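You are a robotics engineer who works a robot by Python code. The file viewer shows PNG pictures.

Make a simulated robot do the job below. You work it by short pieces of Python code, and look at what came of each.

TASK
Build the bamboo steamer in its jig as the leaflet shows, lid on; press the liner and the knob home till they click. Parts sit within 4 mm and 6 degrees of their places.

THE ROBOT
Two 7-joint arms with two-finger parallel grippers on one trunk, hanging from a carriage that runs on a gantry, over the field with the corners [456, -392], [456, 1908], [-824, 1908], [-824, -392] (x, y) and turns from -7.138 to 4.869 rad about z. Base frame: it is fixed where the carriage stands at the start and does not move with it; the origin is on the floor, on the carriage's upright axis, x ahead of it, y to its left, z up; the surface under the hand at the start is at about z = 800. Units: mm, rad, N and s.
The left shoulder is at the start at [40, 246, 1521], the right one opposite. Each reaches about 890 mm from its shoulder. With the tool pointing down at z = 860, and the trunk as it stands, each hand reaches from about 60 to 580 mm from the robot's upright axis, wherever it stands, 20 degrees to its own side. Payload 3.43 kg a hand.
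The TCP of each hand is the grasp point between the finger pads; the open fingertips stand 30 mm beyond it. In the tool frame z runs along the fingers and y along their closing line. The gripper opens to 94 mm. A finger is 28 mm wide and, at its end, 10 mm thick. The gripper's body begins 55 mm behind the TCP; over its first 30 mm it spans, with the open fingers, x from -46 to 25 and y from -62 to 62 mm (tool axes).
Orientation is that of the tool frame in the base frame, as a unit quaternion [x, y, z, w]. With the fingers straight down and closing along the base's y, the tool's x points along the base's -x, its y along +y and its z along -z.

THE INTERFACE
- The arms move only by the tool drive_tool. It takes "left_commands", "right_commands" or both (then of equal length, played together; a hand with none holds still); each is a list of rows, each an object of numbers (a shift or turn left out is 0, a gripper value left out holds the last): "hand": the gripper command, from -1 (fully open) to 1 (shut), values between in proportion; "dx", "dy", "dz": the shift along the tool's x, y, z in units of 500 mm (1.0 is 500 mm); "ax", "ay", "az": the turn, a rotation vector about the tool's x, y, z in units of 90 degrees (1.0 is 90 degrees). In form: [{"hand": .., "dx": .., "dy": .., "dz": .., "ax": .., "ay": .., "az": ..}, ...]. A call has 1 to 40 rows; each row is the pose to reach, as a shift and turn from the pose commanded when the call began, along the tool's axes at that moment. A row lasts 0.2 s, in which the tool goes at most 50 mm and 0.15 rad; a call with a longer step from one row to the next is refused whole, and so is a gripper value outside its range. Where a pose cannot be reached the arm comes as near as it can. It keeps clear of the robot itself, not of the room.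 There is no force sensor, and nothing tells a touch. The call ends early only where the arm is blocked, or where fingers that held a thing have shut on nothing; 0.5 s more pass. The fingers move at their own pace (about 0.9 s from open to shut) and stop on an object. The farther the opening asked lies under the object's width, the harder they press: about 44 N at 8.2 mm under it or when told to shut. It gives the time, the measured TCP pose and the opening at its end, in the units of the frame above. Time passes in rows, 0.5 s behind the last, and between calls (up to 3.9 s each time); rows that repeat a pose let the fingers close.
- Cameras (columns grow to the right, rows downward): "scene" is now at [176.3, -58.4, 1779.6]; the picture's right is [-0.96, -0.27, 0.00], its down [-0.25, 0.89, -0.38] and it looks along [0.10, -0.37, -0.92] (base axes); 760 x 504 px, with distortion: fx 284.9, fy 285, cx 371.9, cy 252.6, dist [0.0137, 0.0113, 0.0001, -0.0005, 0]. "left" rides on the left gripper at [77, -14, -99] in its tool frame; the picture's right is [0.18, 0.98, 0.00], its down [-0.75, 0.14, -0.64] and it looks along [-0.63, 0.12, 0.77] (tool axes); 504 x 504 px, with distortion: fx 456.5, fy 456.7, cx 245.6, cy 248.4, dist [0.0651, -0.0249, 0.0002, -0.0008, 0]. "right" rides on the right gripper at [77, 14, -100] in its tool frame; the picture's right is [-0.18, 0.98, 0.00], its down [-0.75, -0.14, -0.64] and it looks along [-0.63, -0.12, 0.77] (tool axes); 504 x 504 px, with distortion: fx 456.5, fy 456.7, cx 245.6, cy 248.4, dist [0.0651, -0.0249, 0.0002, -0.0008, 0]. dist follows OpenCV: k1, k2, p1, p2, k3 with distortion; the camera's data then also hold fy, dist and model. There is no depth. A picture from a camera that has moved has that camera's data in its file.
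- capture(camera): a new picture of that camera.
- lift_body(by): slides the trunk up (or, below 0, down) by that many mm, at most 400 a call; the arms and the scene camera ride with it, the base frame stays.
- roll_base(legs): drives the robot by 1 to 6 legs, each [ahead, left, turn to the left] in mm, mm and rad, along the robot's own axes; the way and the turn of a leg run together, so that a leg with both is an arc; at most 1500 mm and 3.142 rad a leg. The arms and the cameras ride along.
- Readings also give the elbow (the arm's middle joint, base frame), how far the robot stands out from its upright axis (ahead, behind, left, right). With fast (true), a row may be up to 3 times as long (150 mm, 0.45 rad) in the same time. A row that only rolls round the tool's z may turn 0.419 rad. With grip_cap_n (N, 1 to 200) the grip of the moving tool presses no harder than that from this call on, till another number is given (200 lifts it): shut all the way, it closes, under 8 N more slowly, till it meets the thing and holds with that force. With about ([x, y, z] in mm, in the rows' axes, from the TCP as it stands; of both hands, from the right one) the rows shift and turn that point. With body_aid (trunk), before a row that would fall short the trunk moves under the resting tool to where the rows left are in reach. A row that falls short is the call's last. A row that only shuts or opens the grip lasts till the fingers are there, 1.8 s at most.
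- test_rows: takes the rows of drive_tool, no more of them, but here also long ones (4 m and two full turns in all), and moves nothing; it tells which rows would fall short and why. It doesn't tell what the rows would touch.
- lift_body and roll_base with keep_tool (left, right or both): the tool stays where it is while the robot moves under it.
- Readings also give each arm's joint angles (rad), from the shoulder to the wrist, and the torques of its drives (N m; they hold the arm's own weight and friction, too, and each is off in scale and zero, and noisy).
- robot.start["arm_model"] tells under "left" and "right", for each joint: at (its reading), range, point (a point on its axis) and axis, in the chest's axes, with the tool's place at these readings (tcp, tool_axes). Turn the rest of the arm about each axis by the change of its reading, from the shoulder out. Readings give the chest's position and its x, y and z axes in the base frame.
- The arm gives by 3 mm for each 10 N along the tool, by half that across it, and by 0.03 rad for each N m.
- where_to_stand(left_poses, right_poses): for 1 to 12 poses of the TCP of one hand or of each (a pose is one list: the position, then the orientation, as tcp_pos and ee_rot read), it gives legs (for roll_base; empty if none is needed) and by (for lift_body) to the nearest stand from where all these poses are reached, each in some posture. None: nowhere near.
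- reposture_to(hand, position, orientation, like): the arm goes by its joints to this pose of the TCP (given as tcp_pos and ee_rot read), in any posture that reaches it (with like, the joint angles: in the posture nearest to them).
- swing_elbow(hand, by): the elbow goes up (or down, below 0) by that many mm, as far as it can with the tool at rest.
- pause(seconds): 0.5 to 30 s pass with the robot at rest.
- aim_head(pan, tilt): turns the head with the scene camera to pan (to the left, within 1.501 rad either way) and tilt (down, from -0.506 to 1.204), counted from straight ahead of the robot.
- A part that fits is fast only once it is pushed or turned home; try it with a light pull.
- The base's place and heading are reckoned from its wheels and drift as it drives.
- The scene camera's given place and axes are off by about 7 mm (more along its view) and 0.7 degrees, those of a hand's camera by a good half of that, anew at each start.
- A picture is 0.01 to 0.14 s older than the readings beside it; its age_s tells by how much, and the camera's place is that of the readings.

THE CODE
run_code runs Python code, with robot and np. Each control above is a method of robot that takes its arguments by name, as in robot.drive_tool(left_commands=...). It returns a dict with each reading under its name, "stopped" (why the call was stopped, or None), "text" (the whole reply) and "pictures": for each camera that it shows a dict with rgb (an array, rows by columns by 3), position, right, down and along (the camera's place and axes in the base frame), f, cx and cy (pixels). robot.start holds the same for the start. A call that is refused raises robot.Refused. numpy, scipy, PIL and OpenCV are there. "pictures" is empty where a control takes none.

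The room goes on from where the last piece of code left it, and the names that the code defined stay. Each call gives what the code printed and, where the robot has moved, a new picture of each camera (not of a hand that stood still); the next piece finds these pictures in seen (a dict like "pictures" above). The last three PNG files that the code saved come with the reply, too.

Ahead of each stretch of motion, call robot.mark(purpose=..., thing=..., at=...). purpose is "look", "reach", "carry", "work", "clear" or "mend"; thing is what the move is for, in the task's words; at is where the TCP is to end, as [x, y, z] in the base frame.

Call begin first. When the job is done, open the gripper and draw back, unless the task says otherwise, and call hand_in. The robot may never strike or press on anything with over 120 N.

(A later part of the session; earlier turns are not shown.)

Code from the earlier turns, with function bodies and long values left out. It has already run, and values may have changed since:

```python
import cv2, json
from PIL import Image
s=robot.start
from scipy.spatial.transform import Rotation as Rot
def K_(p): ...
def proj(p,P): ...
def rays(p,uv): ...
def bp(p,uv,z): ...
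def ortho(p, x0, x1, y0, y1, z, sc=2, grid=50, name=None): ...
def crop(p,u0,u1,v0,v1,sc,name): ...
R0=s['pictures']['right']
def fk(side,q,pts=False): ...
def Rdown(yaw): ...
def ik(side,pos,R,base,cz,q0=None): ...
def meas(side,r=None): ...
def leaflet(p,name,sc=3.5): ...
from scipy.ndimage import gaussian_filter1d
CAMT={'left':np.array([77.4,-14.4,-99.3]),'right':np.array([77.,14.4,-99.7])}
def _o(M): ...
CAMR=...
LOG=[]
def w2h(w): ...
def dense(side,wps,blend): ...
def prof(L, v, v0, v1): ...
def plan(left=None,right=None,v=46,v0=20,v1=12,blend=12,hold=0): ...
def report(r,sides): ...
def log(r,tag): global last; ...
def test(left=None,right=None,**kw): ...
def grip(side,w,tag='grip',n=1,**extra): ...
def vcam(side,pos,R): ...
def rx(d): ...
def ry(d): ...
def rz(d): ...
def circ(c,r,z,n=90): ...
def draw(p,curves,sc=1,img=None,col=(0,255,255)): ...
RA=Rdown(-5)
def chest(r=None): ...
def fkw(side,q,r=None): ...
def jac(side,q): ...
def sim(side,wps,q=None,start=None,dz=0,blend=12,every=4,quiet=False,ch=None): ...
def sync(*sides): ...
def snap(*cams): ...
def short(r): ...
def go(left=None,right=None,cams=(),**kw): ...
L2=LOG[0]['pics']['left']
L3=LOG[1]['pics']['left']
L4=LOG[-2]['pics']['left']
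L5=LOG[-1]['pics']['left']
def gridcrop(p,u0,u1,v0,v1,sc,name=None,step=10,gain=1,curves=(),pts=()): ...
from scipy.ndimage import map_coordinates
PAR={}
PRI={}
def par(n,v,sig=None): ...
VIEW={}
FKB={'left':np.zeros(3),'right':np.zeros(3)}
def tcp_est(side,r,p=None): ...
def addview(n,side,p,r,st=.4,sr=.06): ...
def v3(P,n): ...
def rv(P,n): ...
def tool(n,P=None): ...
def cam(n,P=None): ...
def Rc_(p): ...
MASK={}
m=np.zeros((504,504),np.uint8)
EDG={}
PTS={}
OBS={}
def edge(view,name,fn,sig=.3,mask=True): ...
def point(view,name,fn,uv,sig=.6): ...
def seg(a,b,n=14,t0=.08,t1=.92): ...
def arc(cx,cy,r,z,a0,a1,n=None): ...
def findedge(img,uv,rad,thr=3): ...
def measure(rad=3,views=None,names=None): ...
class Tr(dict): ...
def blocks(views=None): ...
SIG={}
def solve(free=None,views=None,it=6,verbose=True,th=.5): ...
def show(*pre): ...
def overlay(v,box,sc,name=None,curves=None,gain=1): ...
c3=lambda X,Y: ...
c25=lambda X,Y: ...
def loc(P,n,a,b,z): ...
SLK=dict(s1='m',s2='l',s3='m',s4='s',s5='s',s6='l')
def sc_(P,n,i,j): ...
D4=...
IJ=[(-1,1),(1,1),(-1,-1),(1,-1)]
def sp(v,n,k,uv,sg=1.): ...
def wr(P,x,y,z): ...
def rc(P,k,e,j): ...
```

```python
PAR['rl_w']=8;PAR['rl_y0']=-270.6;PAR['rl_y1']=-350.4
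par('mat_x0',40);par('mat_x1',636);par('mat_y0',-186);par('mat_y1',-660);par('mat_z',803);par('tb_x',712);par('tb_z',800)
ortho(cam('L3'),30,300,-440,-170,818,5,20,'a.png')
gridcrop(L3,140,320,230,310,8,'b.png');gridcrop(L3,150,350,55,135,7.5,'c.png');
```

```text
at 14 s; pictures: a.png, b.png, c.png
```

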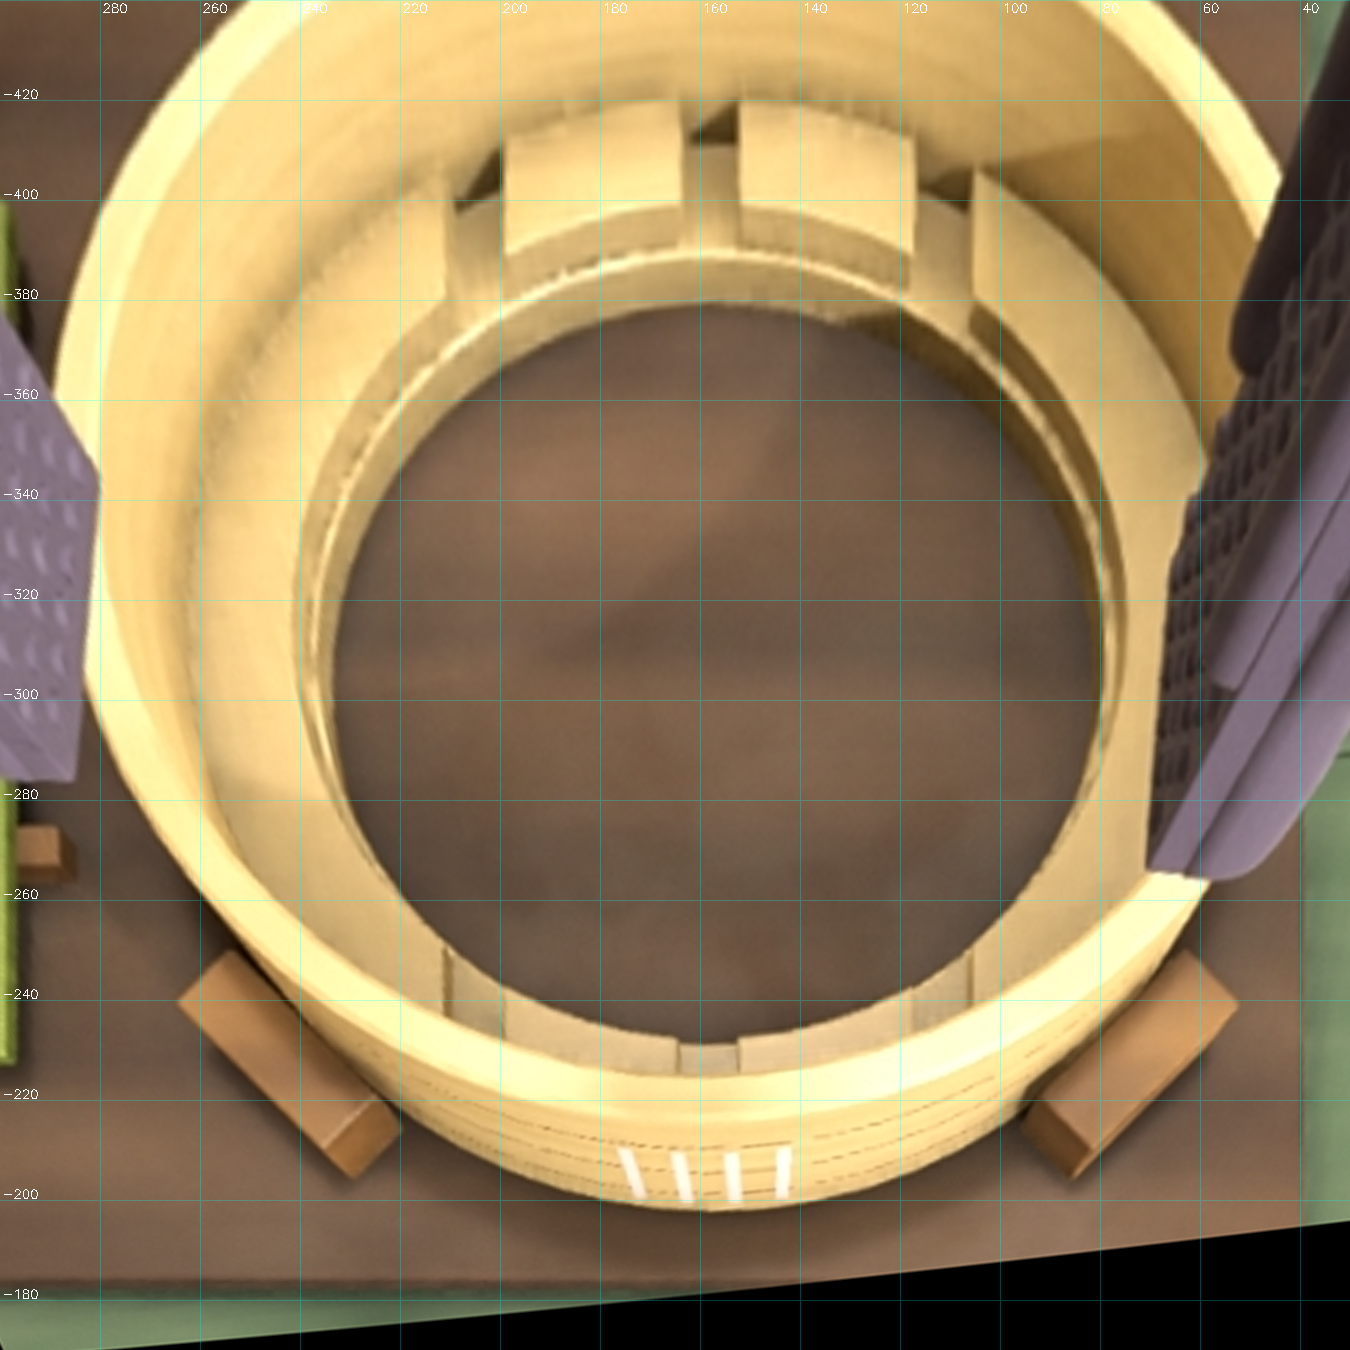

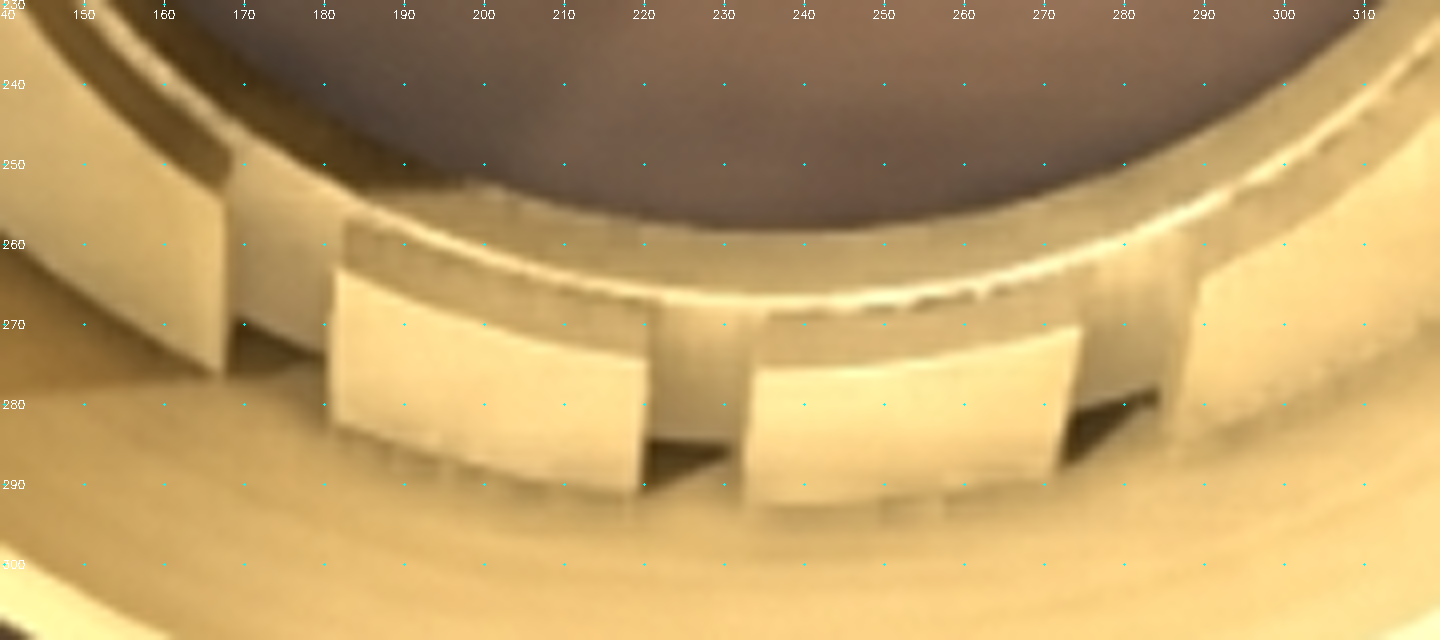

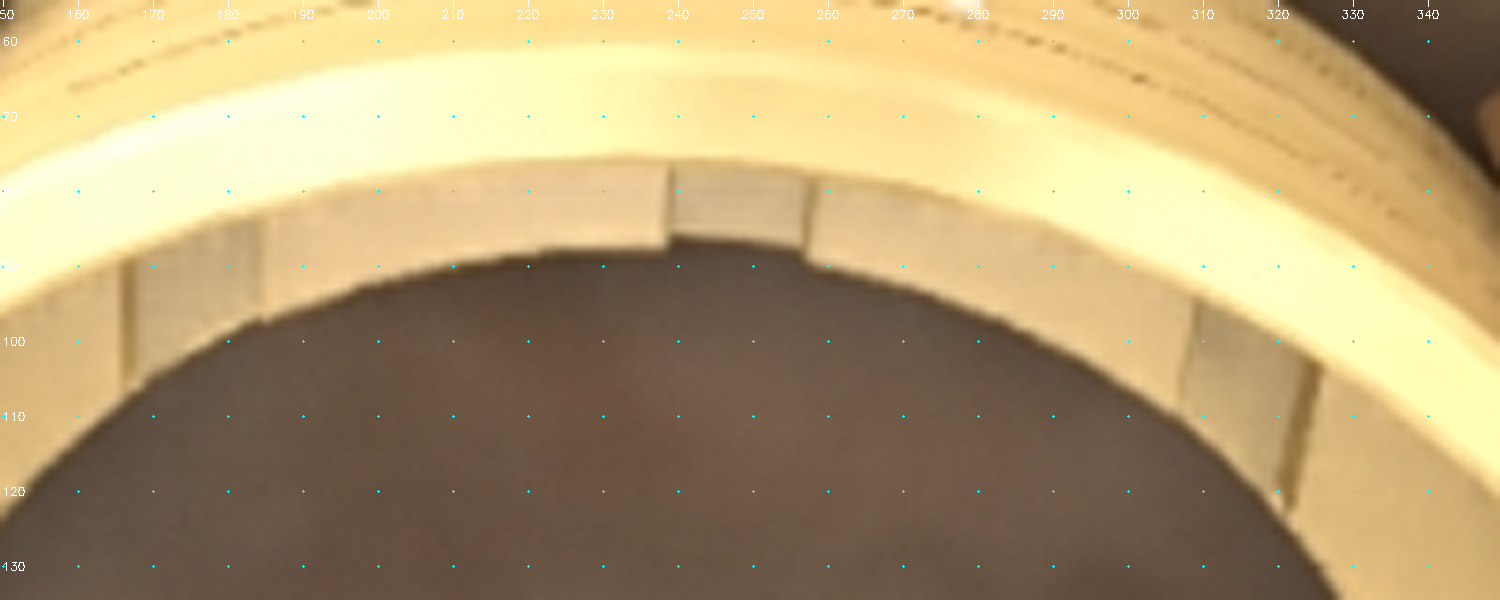

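```python
for n,v in dict(rg_x=158,rg_y=-312,rg_Ro=110,rg_Ri=103,rg_zt=863,rg_rl=82,rg_zl=823.4,rg_rf=80.5,rg_zf=813,rg_nw=11.5,rg_ns=46).items(): par(n,v)
par('rg_a',0,3)
def ra(rn,zn,a0,a1): return lambda P:arc(P['rg_x'],P['rg_y'],P[rn],P[zn],a0,a1)
def notch(k,i,j,r0=83.5,r1=101):
    def f(P):
        x=k*P['rg_ns']+i*P['rg_nw']/2;return seg(loc(P,'rg',x,j*np.sqrt(r0**2-x*x),P['rg_zl']),loc(P,'rg',x,j*np.sqrt(r1**2-x*x),P['rg_zl']),8,0,1)
    return f
edge('L3','ro_far',ra('rg_Ro','rg_zt',-150,-112));edge('L3','ro_far2',ra('rg_Ro','rg_zt',-65,25))
edge('L3','ri_near',ra('rg_Ri','rg_zt',30,150),.6);edge('L3','ri_far',ra('rg_Ri','rg_zt',-150,-20),.6)
edge('L3','rb',ra('rg_Ro','mat_z',60,120));edge('L3','rfb',ra('rg_rf','mat_z',-165,-15))
edge('L3','rl1',ra('rg_rl','rg_zl',64,84));edge('L3','rl2',ra('rg_rl','rg_zl',96,116));edge('L3','rl3',ra('rg_rl','rg_zl',-84,-64));edge('L3','rl4',ra('rg_rl','rg_zl',-116,-96));edge('L3','rl5',ra('rg_rl','rg_zl',-160,-132))
edge('L3','rw',ra('rg_Ri','rg_zl',-150,-123))
for k,i in ((-1,-1),(-1,1),(0,-1),(0,1),(1,-1)): edge('L3','nf%d%d'%(k,i),notch(k,i,-1,88,101))
edge('L2','ro',ra('rg_Ro','rg_zt',-125,-40));edge('L2','ri',ra('rg_Ri','rg_zt',-120,-40),.6);edge('L2','rw',ra('rg_Ri','rg_zl',-86,-68))
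for k,i in ((0,-1),(0,1),(1,-1)): edge('L2','nf%d%d'%(k,i),notch(k,i,-1,92,101))
edge('L4','ri',ra('rg_Ri','rg_zt',10,55));edge('L4','ro',ra('rg_Ro','rg_zt',10,55),.6)
edge('R0','ro',ra('rg_Ro','rg_zt',-25,40))
for v in ('L3','L4','L5','R0'):
    for n in SLK:
        cx_=cam(v)['position'][0];cy_=cam(v)['position'][1]
        for i in (-1,1):
            if (PAR[n+'_x']+i*10-cx_)*i>-12: edge(v,n+'e%d'%i,lambda P,n=n,i=i:seg(sc_(P,n,i,-1),sc_(P,n,i,1),24))
        edge(v,n+'ef',lambda P,n=n,j=(1 if v=='R0' else -1):seg(sc_(P,n,-1,j),sc_(P,n,1,j),6,.2,.8))
for k in [k for k in PTS if k[1][:2] in SLK]: PTS[k]=(PTS[k][0],PTS[k][1],1.5)
for v in ('L3','L4','L5'):
    for k in (0,1):
        xs=np.array([291,293]+[306.4+38*i+19+d for i in range(6) for d in (-3,0,3)]+[558,560,562,595,600,605,610,615,620.])
        edge(v,'rail%d'%k,lambda P,k=k,xs=xs:np.array([wr(P,x,P['rl_y%d'%k]-4,P['rl_z']) for x in xs]))
PRI['rl_w']=(8,.01)
for v in ('L2','L3'): edge(v,'matx0',lambda P:seg(wr(P,P['mat_x0'],-190,P['mat_z']),wr(P,P['mat_x0'],-655,P['mat_z']),50),.5)
PAR['mat_x0']=34.5
edge('L5','matx1',lambda P:seg(wr(P,P['mat_x1'],-190,P['mat_z']),wr(P,P['mat_x1'],-655,P['mat_z']),50));edge('R0','matx1',EDG[('L5','matx1')][0])
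measure(7);solve();measure(3);solve();measure(2);solve()
show('left_','f','sl','rl','W_','mat','rg','s1','s2','s3','s4','s5','s6')
overlay('L3',(40,504,0,350),3.3,'a.png');overlay('L2',(200,504,0,270),4,'b.png');overlay('L4',(0,504,0,330),3,'c.png');
```

```text
median abs 0.11 n 903 bad: [('L3', 'ri_near', 0.8), ('L3', 'ri_far', 0.7), ('L2', 'ro', 5.0), ('L2', 'ri', 5.8), ('L2', 'rw', 6.6), ('L2', 'nf1-1', 0.6), ('L2', 'matx0', 0.6), ('left', 'fb', 0.6), ('L4', 's1c0', 0.8), ('L4', 's1c1', 0.6), ('L4', 's2c1', 0.6), ('L4', 's6c0', 1.0), ('L3', 's1c1', 0.6), ('L3', 's1c2', 0.8), ('L5', 's5c0', 0.9), ('R0', 's1c2', 0.5), ('R0', 's1c3', 0.5), ('R0', 's1c1', 0.7)]
median abs 0.11 n 916 bad: [('L3', 'ri_near', 0.7), ('L3', 'ri_far', 0.5), ('L2', 'matx0', 0.8), ('L4', 's1c0', 0.8), ('L4', 's1c1', 0.6), ('L4', 's2c1', 0.6), ('L4', 's6c0', 1.0), ('L3', 's1c1', 0.5), ('L3', 's1c2', 0.8), ('L5', 's5c0', 0.8), ('R0', 's1c2', 0.5), ('R0', 's1c1', 0.6), ('R0', 's5c3', 0.5)]
median abs 0.11 n 928 bad: [('L3', 'ri_near', 0.9), ('L2', 'matx0', 0.8), ('L2', 'ro', 0.5), ('L2', 'ri', 1.5), ('L4', 's1c0', 0.8), ('L4', 's1c1', 0.7), ('L4', 's2c1', 0.6), ('L4', 's6c0', 1.0), ('L3', 's1c1', 0.6), ('L3', 's1c2', 0.8), ('L5', 's5c0', 0.8), ('R0', 's1c2', 0.5), ('R0', 's1c1', 0.6), ('R0', 's5c3', 0.5)]
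left_tx=1.59(0.64)  left_rx=0.02(0.08)  left_ty=-5.77(0.31)  left_ry=0.29(0.11)  left_tz=-1.09(1.05)  left_rz=-0.27(0.07)  fa=13.61(0.15)  fd=0.25(0.35)  fz=29.97(0.39)  sl_w=19.73(0.15)  sl_z=823.40(1.13)  sl_l=191.70(0.48)  sl_m=167.96(0.44)  sl_s=116.39(0.49)  s1_x=306.66(0.42)  s1_y=-311.03(0.81)  s1_a=0.24(0.13)  s2_x=344.63(0.42)  s2_y=-310.94(0.83)  s2_a=0.14(0.12)  s3_x=382.59(0.42)  s3_y=-310.75(0.83)  s3_a=0.14(0.16)  s4_x=420.57(0.44)  s4_y=-310.80(0.83)  s4_a=0.12(0.23)  s5_x=458.59(0.47)  s5_y=-310.78(0.82)  s5_a=0.12(0.19)  s6_x=496.55(0.49)  s6_y=-310.62(0.83)  s6_a=0.08(0.16)  rl_x0=288.91(0.50)  rl_x1=626.51(0.64)  rl_y0=-270.82(0.83)  rl_y1=-350.83(1.03)  rl_w=8.00(0.01)  rl_z=818.12(1.36)  W_a=0.04(0.07)  mat_x0=36.25(0.59)  mat_x1=635.36(0.58)  mat_y0=-186.00(30.00)  mat_y1=-660.00(30.00)  mat_z=809.28(1.26)  rg_x=158.02(0.44)  rg_y=-309.23(0.79)  rg_Ro=108.71(0.20)  rg_Ri=100.53(0.22)  rg_zt=867.74(1.11)  rg_rl=80.53(0.17)  rg_zl=828.92(1.14)  rg_rf=78.26(0.38)  rg_zf=813.00(30.00)  rg_nw=11.38(0.13)  rg_ns=45.19(0.12)  rg_a=0.14(0.10)
at 14 s; pictures: a.png, b.png, c.png
```

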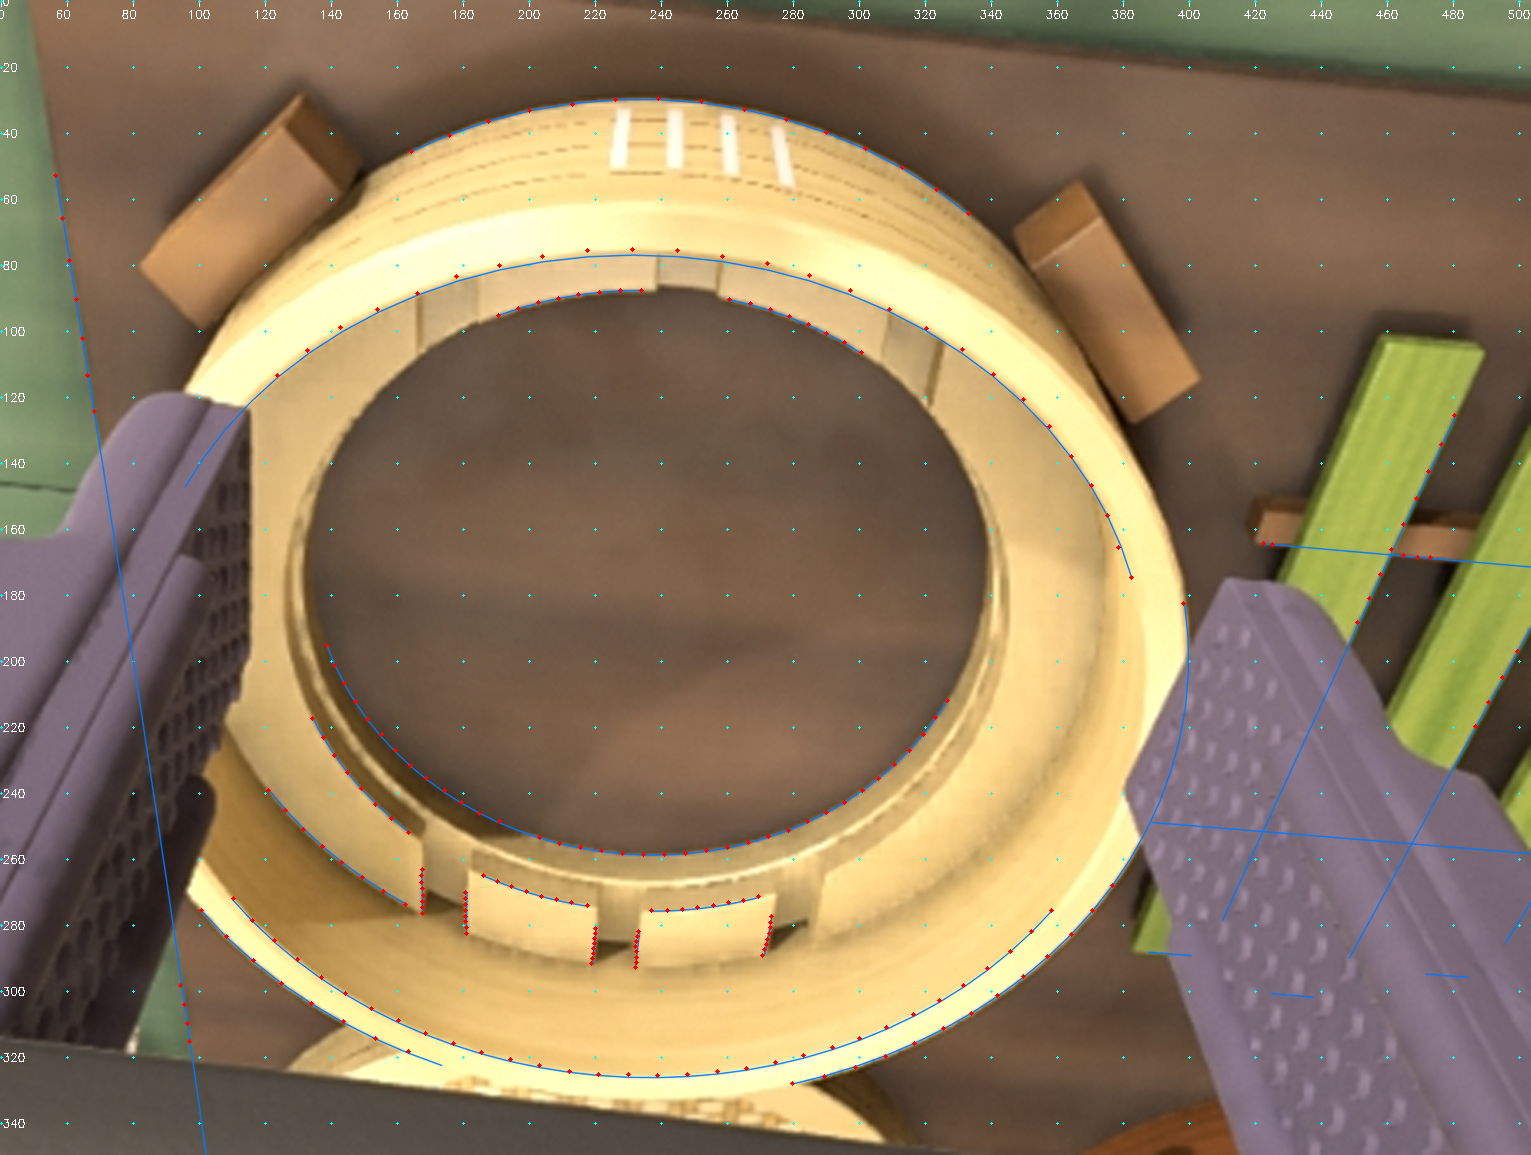

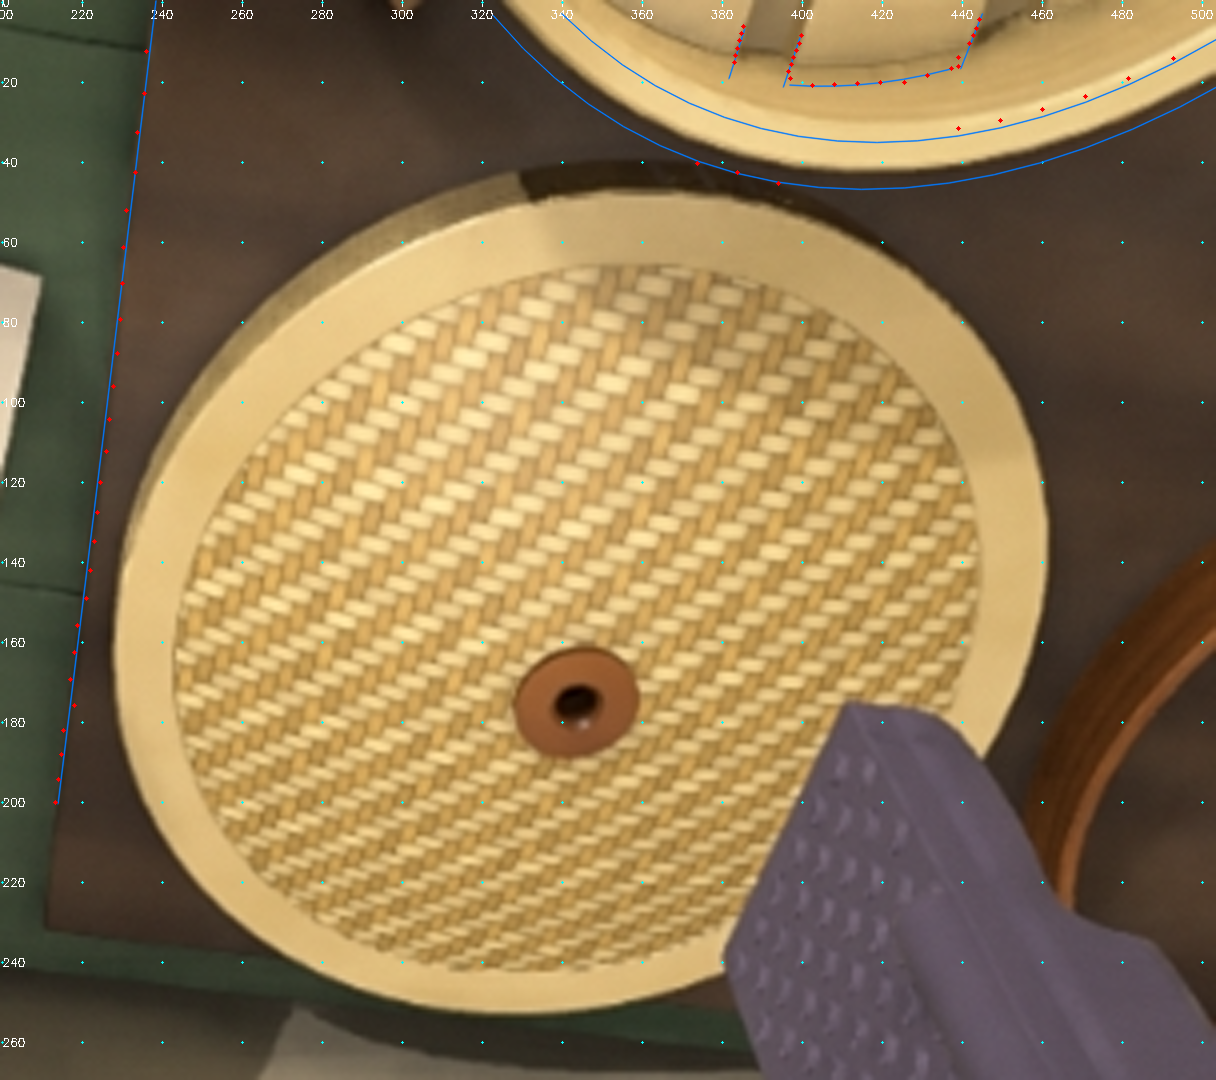

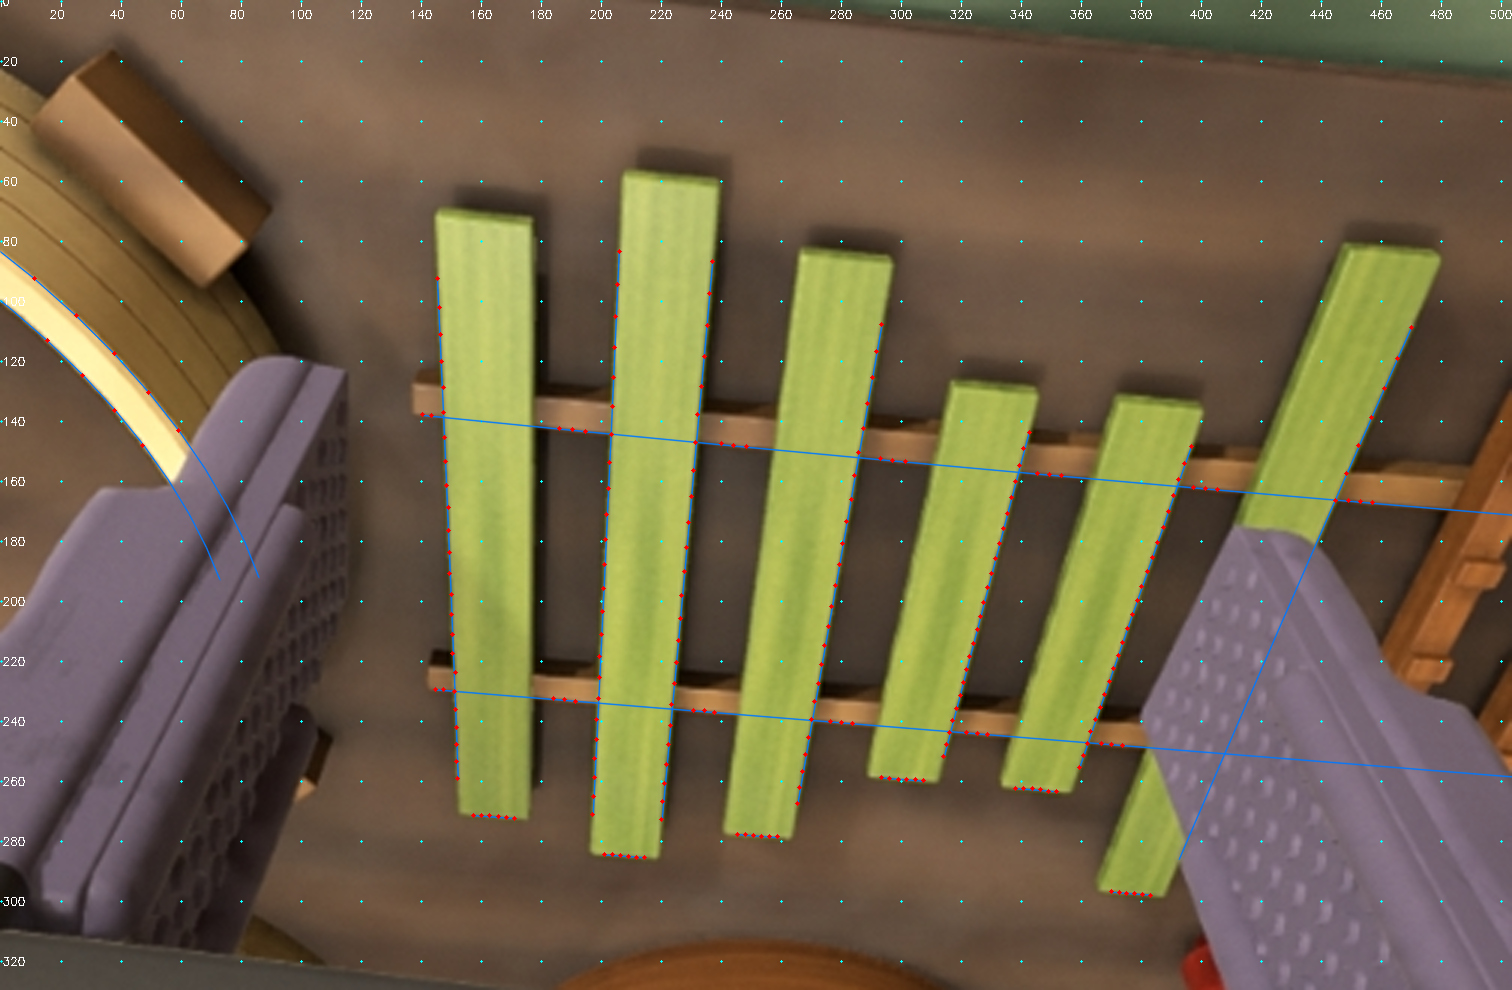

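```python
par('rg_Rt',102.5)
edge('L3','ri_near',ra('rg_Rt','rg_zt',60,120),.6);edge('L3','ri_far',ra('rg_Rt','rg_zt',-150,-20),2);edge('L2','ri',ra('rg_Rt','rg_zt',-120,-40),2);edge('L4','ri',ra('rg_Rt','rg_zt',10,55))
point('L2','nc',lambda P:loc(P,'rg',P['rg_nw']/2,-np.sqrt(P['rg_Ri']**2-33),P['rg_zl']),(200+(795+.5)/4-.5,(65+.5)/4-.5),1.)
point('L3','nc',lambda P:loc(P,'rg',P['rg_nw']/2,-np.sqrt(P['rg_Ri']**2-33),P['rg_zl']),(232.3,292.3),1.)
_blocks=blocks;HUB=[1]
def blocks(views=None): return [(a,b,c,d,e*HUB[0]) for a,b,c,d,e in _blocks(views)]
measure(7,['L2'],['ro','rw']);OBS.pop(('L2','ri'),None);HUB[0]=30;solve();HUB[0]=1;measure(3);solve();measure(2);solve()
show('left_','f','sl','rl','W_','mat','rg','s1','s6','L2','L3','L4','L5')
overlay('L3',(40,504,0,350),3.3,'a.png');overlay('L2',(200,504,0,270),4,'b.png');
```

```text
median abs 0.09 n 879 bad: [('L2', 'matx0', 0.8), ('L4', 's1c0', 0.8), ('L4', 's1c1', 0.5), ('L4', 's2c1', 0.6), ('L4', 's3c3', 0.5), ('L4', 's6c0', 1.0), ('L3', 's1c2', 0.8), ('L5', 's5c0', 0.8), ('L5', 's5c1', 0.5), ('R0', 's1c1', 0.7), ('L2', 'nc', 1.2)]
median abs 0.09 n 889 bad: [('L2', 'matx0', 0.8), ('L4', 's1c0', 0.8), ('L4', 's1c1', 0.6), ('L4', 's2c1', 0.6), ('L4', 's3c3', 0.5), ('L4', 's6c0', 1.1), ('L4', 's6c1', 0.5), ('L3', 's1c2', 0.8), ('L5', 's5c0', 0.8), ('L5', 's5c1', 0.5), ('R0', 's1c1', 0.7), ('L2', 'nc', 1.2)]
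median abs 0.1 n 937 bad: [('L2', 'matx0', 0.8), ('L4', 's1c0', 0.8), ('L4', 's1c1', 0.6), ('L4', 's2c1', 0.6), ('L4', 's3c3', 0.5), ('L4', 's6c0', 1.0), ('L3', 's1c2', 0.7), ('L5', 's5c0', 0.8), ('L5', 's5c1', 0.5), ('R0', 's1c1', 0.7), ('L2', 'nc', 1.2)]
left_tx=1.69(0.64)  left_rx=0.04(0.08)  left_ty=-5.52(0.31)  left_ry=0.29(0.11)  left_tz=-1.13(1.05)  left_rz=-0.13(0.07)  L2_tx=0.16(0.35)  L2_rx=-0.01(0.06)  L2_ty=-0.13(0.36)  L2_ry=-0.02(0.05)  L2_tz=0.06(0.38)  L2_rz=-0.01(0.06)  L3_tx=0.15(0.31)  L3_rx=0.03(0.05)  L3_ty=0.39(0.32)  L3_ry=-0.02(0.05)  L3_tz=-0.05(0.33)  L3_rz=0.00(0.05)  L4_tx=-0.50(0.29)  L4_rx=-0.01(0.05)  L4_ty=-0.24(0.29)  L4_ry=0.06(0.05)  L4_tz=0.10(0.33)  L4_rz=0.02(0.05)  L5_tx=0.21(0.37)  L5_rx=-0.01(0.06)  L5_ty=-0.03(0.35)  L5_ry=-0.02(0.06)  L5_tz=-0.07(0.36)  L5_rz=-0.01(0.05)  fa=13.65(0.15)  fd=0.25(0.35)  fz=29.97(0.39)  sl_w=19.70(0.15)  sl_z=823.80(1.13)  sl_l=191.54(0.48)  sl_m=167.84(0.44)  sl_s=116.28(0.49)  s1_x=306.24(0.42)  s1_y=-310.29(0.81)  s1_a=0.05(0.13)  s6_x=495.97(0.49)  s6_y=-310.36(0.83)  s6_a=-0.07(0.16)  rl_x0=288.52(0.49)  rl_x1=625.80(0.64)  rl_y0=-270.22(0.83)  rl_y1=-350.10(1.02)  rl_w=8.00(0.01)  rl_z=818.80(1.36)  W_a=-0.09(0.07)  mat_x0=36.65(0.59)  mat_x1=634.69(0.58)  mat_y0=-186.00(30.00)  mat_y1=-660.00(30.00)  mat_z=809.67(1.26)  rg_x=158.21(0.43)  rg_y=-307.59(0.78)  rg_Ro=107.94(0.20)  rg_Ri=100.35(0.25)  rg_zt=868.68(1.12)  rg_rl=80.10(0.17)  rg_zl=829.89(1.14)  rg_rf=78.31(0.38)  rg_zf=813.00(30.00)  rg_nw=11.34(0.12)  rg_ns=44.99(0.12)  rg_a=-0.09(0.10)  rg_Rt=100.02(0.24)
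at 14 s; pictures: a.png, b.png
```

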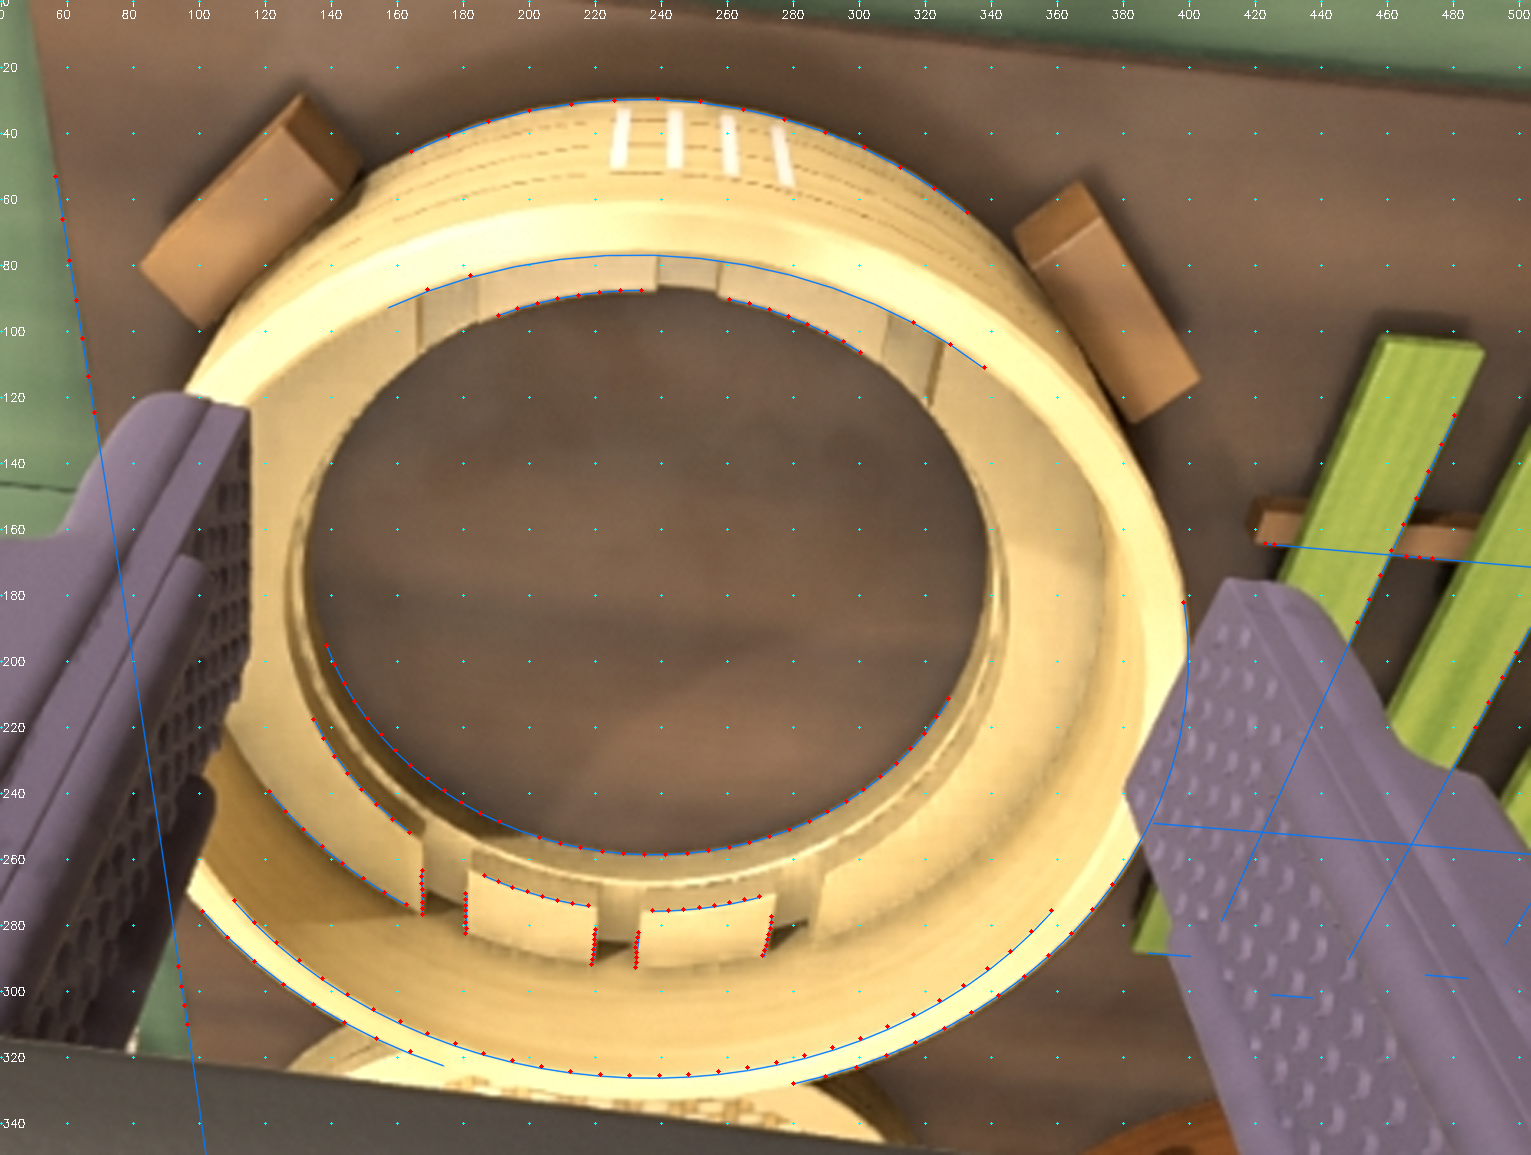

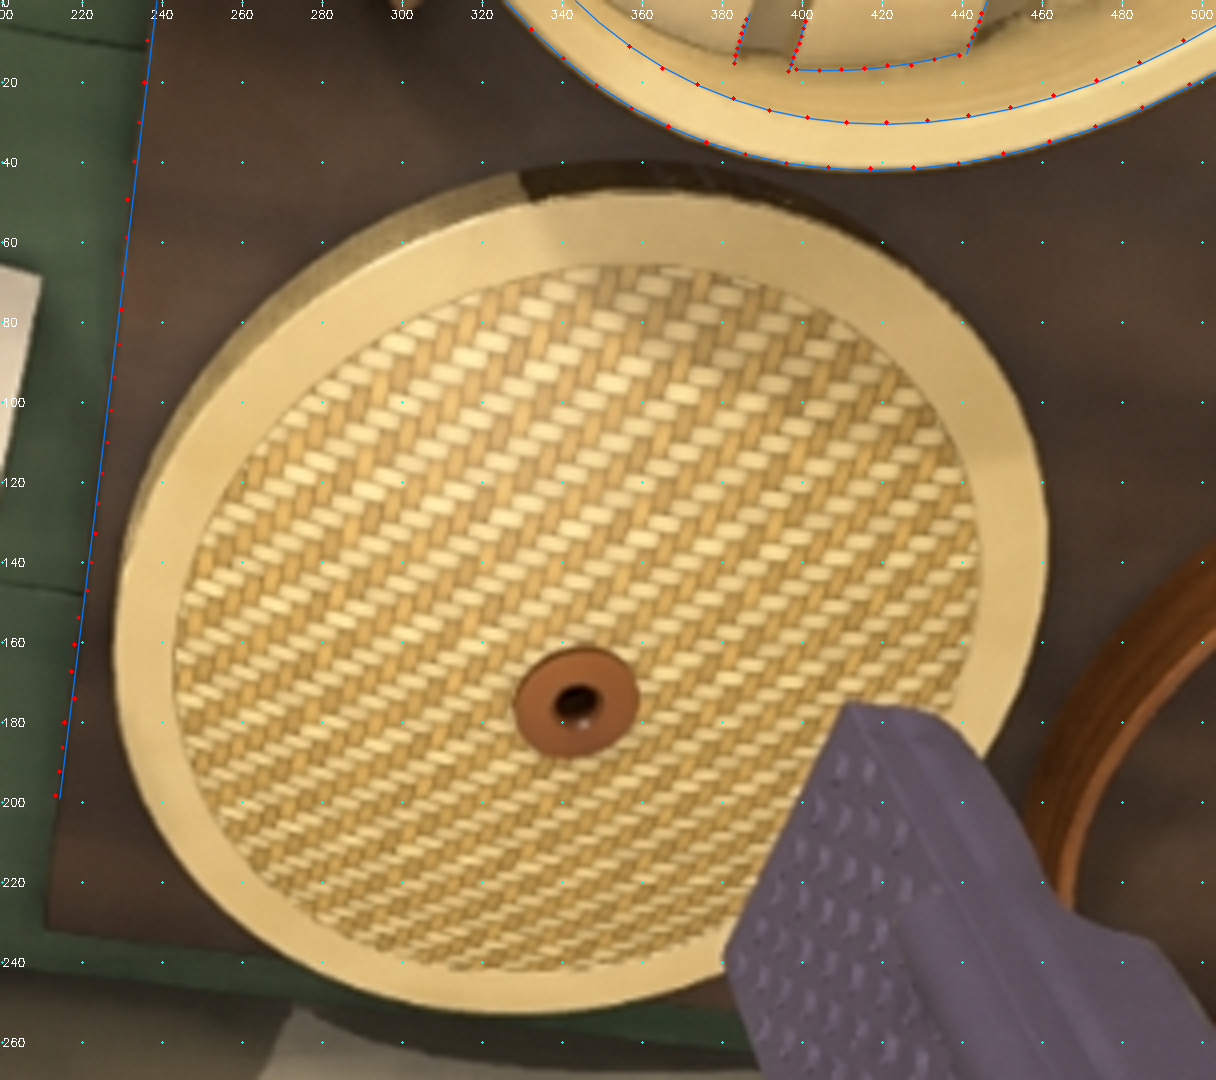

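```python
par('rg_zb',808);par('rg_zc',866.5)
edge('L3','rb',ra('rg_Ro','rg_zb',60,120),1);edge('L3','rfb',ra('rg_rf','rg_zb',-165,-15))
edge('L3','ri_near',ra('rg_Ri','rg_zc',30,150),1);EDG.pop(('L3','ri_far'));EDG.pop(('L2','ri'));edge('L4','ri',ra('rg_Ri','rg_zc',10,55),1)
for k,(a0,a1) in enumerate(((-92.3,-87.7),(-119.5,-114),(-66,-61))): edge('L3','nfl%d'%k,ra('rg_Ri','rg_zf',a0,a1))
PAR['rg_zf']=822
par('b_w',10,.3);par('b_h',12,1);par('b_th',4,1);par('b_L',172);par('b_z',835);par('b_p',28,1);par('b_tw',6.5,1)
for n,x in (('b1',537),('b2',573)): par(n+'_x',x);par(n+'_y',-310);par(n+'_a',0,2)
par('b3_x',657);par('b3_y',-320);par('b3_a',4.3);par('b3_z',810);par('b3_L',196)
for n,qs in (('b1',[(459,785),(497,787),(464,135),(515,141)]),('b2',[(590,797),(626,800),(646,166),(696,171)])):
    point('L5',n+'p0',lambda P,n=n:loc(P,n,-P['b_w']/2,-P['b_L']/2,P['b_z']),c3(*qs[0]),.8);point('L5',n+'p1',lambda P,n=n:loc(P,n,P['b_w']/2,-P['b_L']/2,P['b_z']),c3(*qs[1]),.8)
    point('L5',n+'p2',lambda P,n=n:loc(P,n,-P['b_w']/2,3*P['b_p']-P['b_tw']/2,P['b_z']),c3(*qs[2]),.8);point('L5',n+'p3',lambda P,n=n:loc(P,n,P['b_w']/2,3*P['b_p']-P['b_tw']/2,P['b_z']),c3(*qs[3]),.8)
Image.fromarray(np.hstack([gridcrop(L5,140,245,20,160,7),gridcrop(L5,135,240,150,290,7)])).save('a.png')
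Image.fromarray(np.hstack([gridcrop(L5,300,400,30,170,7),gridcrop(L5,265,365,150,290,7)])).save('b.png')
Image.fromarray(np.hstack([gridcrop(R0,275,455,262,362,6),gridcrop(L4,450,504,150,250,6)])).save('c.png')
```

```text
at 14 s; pictures: a.png, b.png, c.png
```

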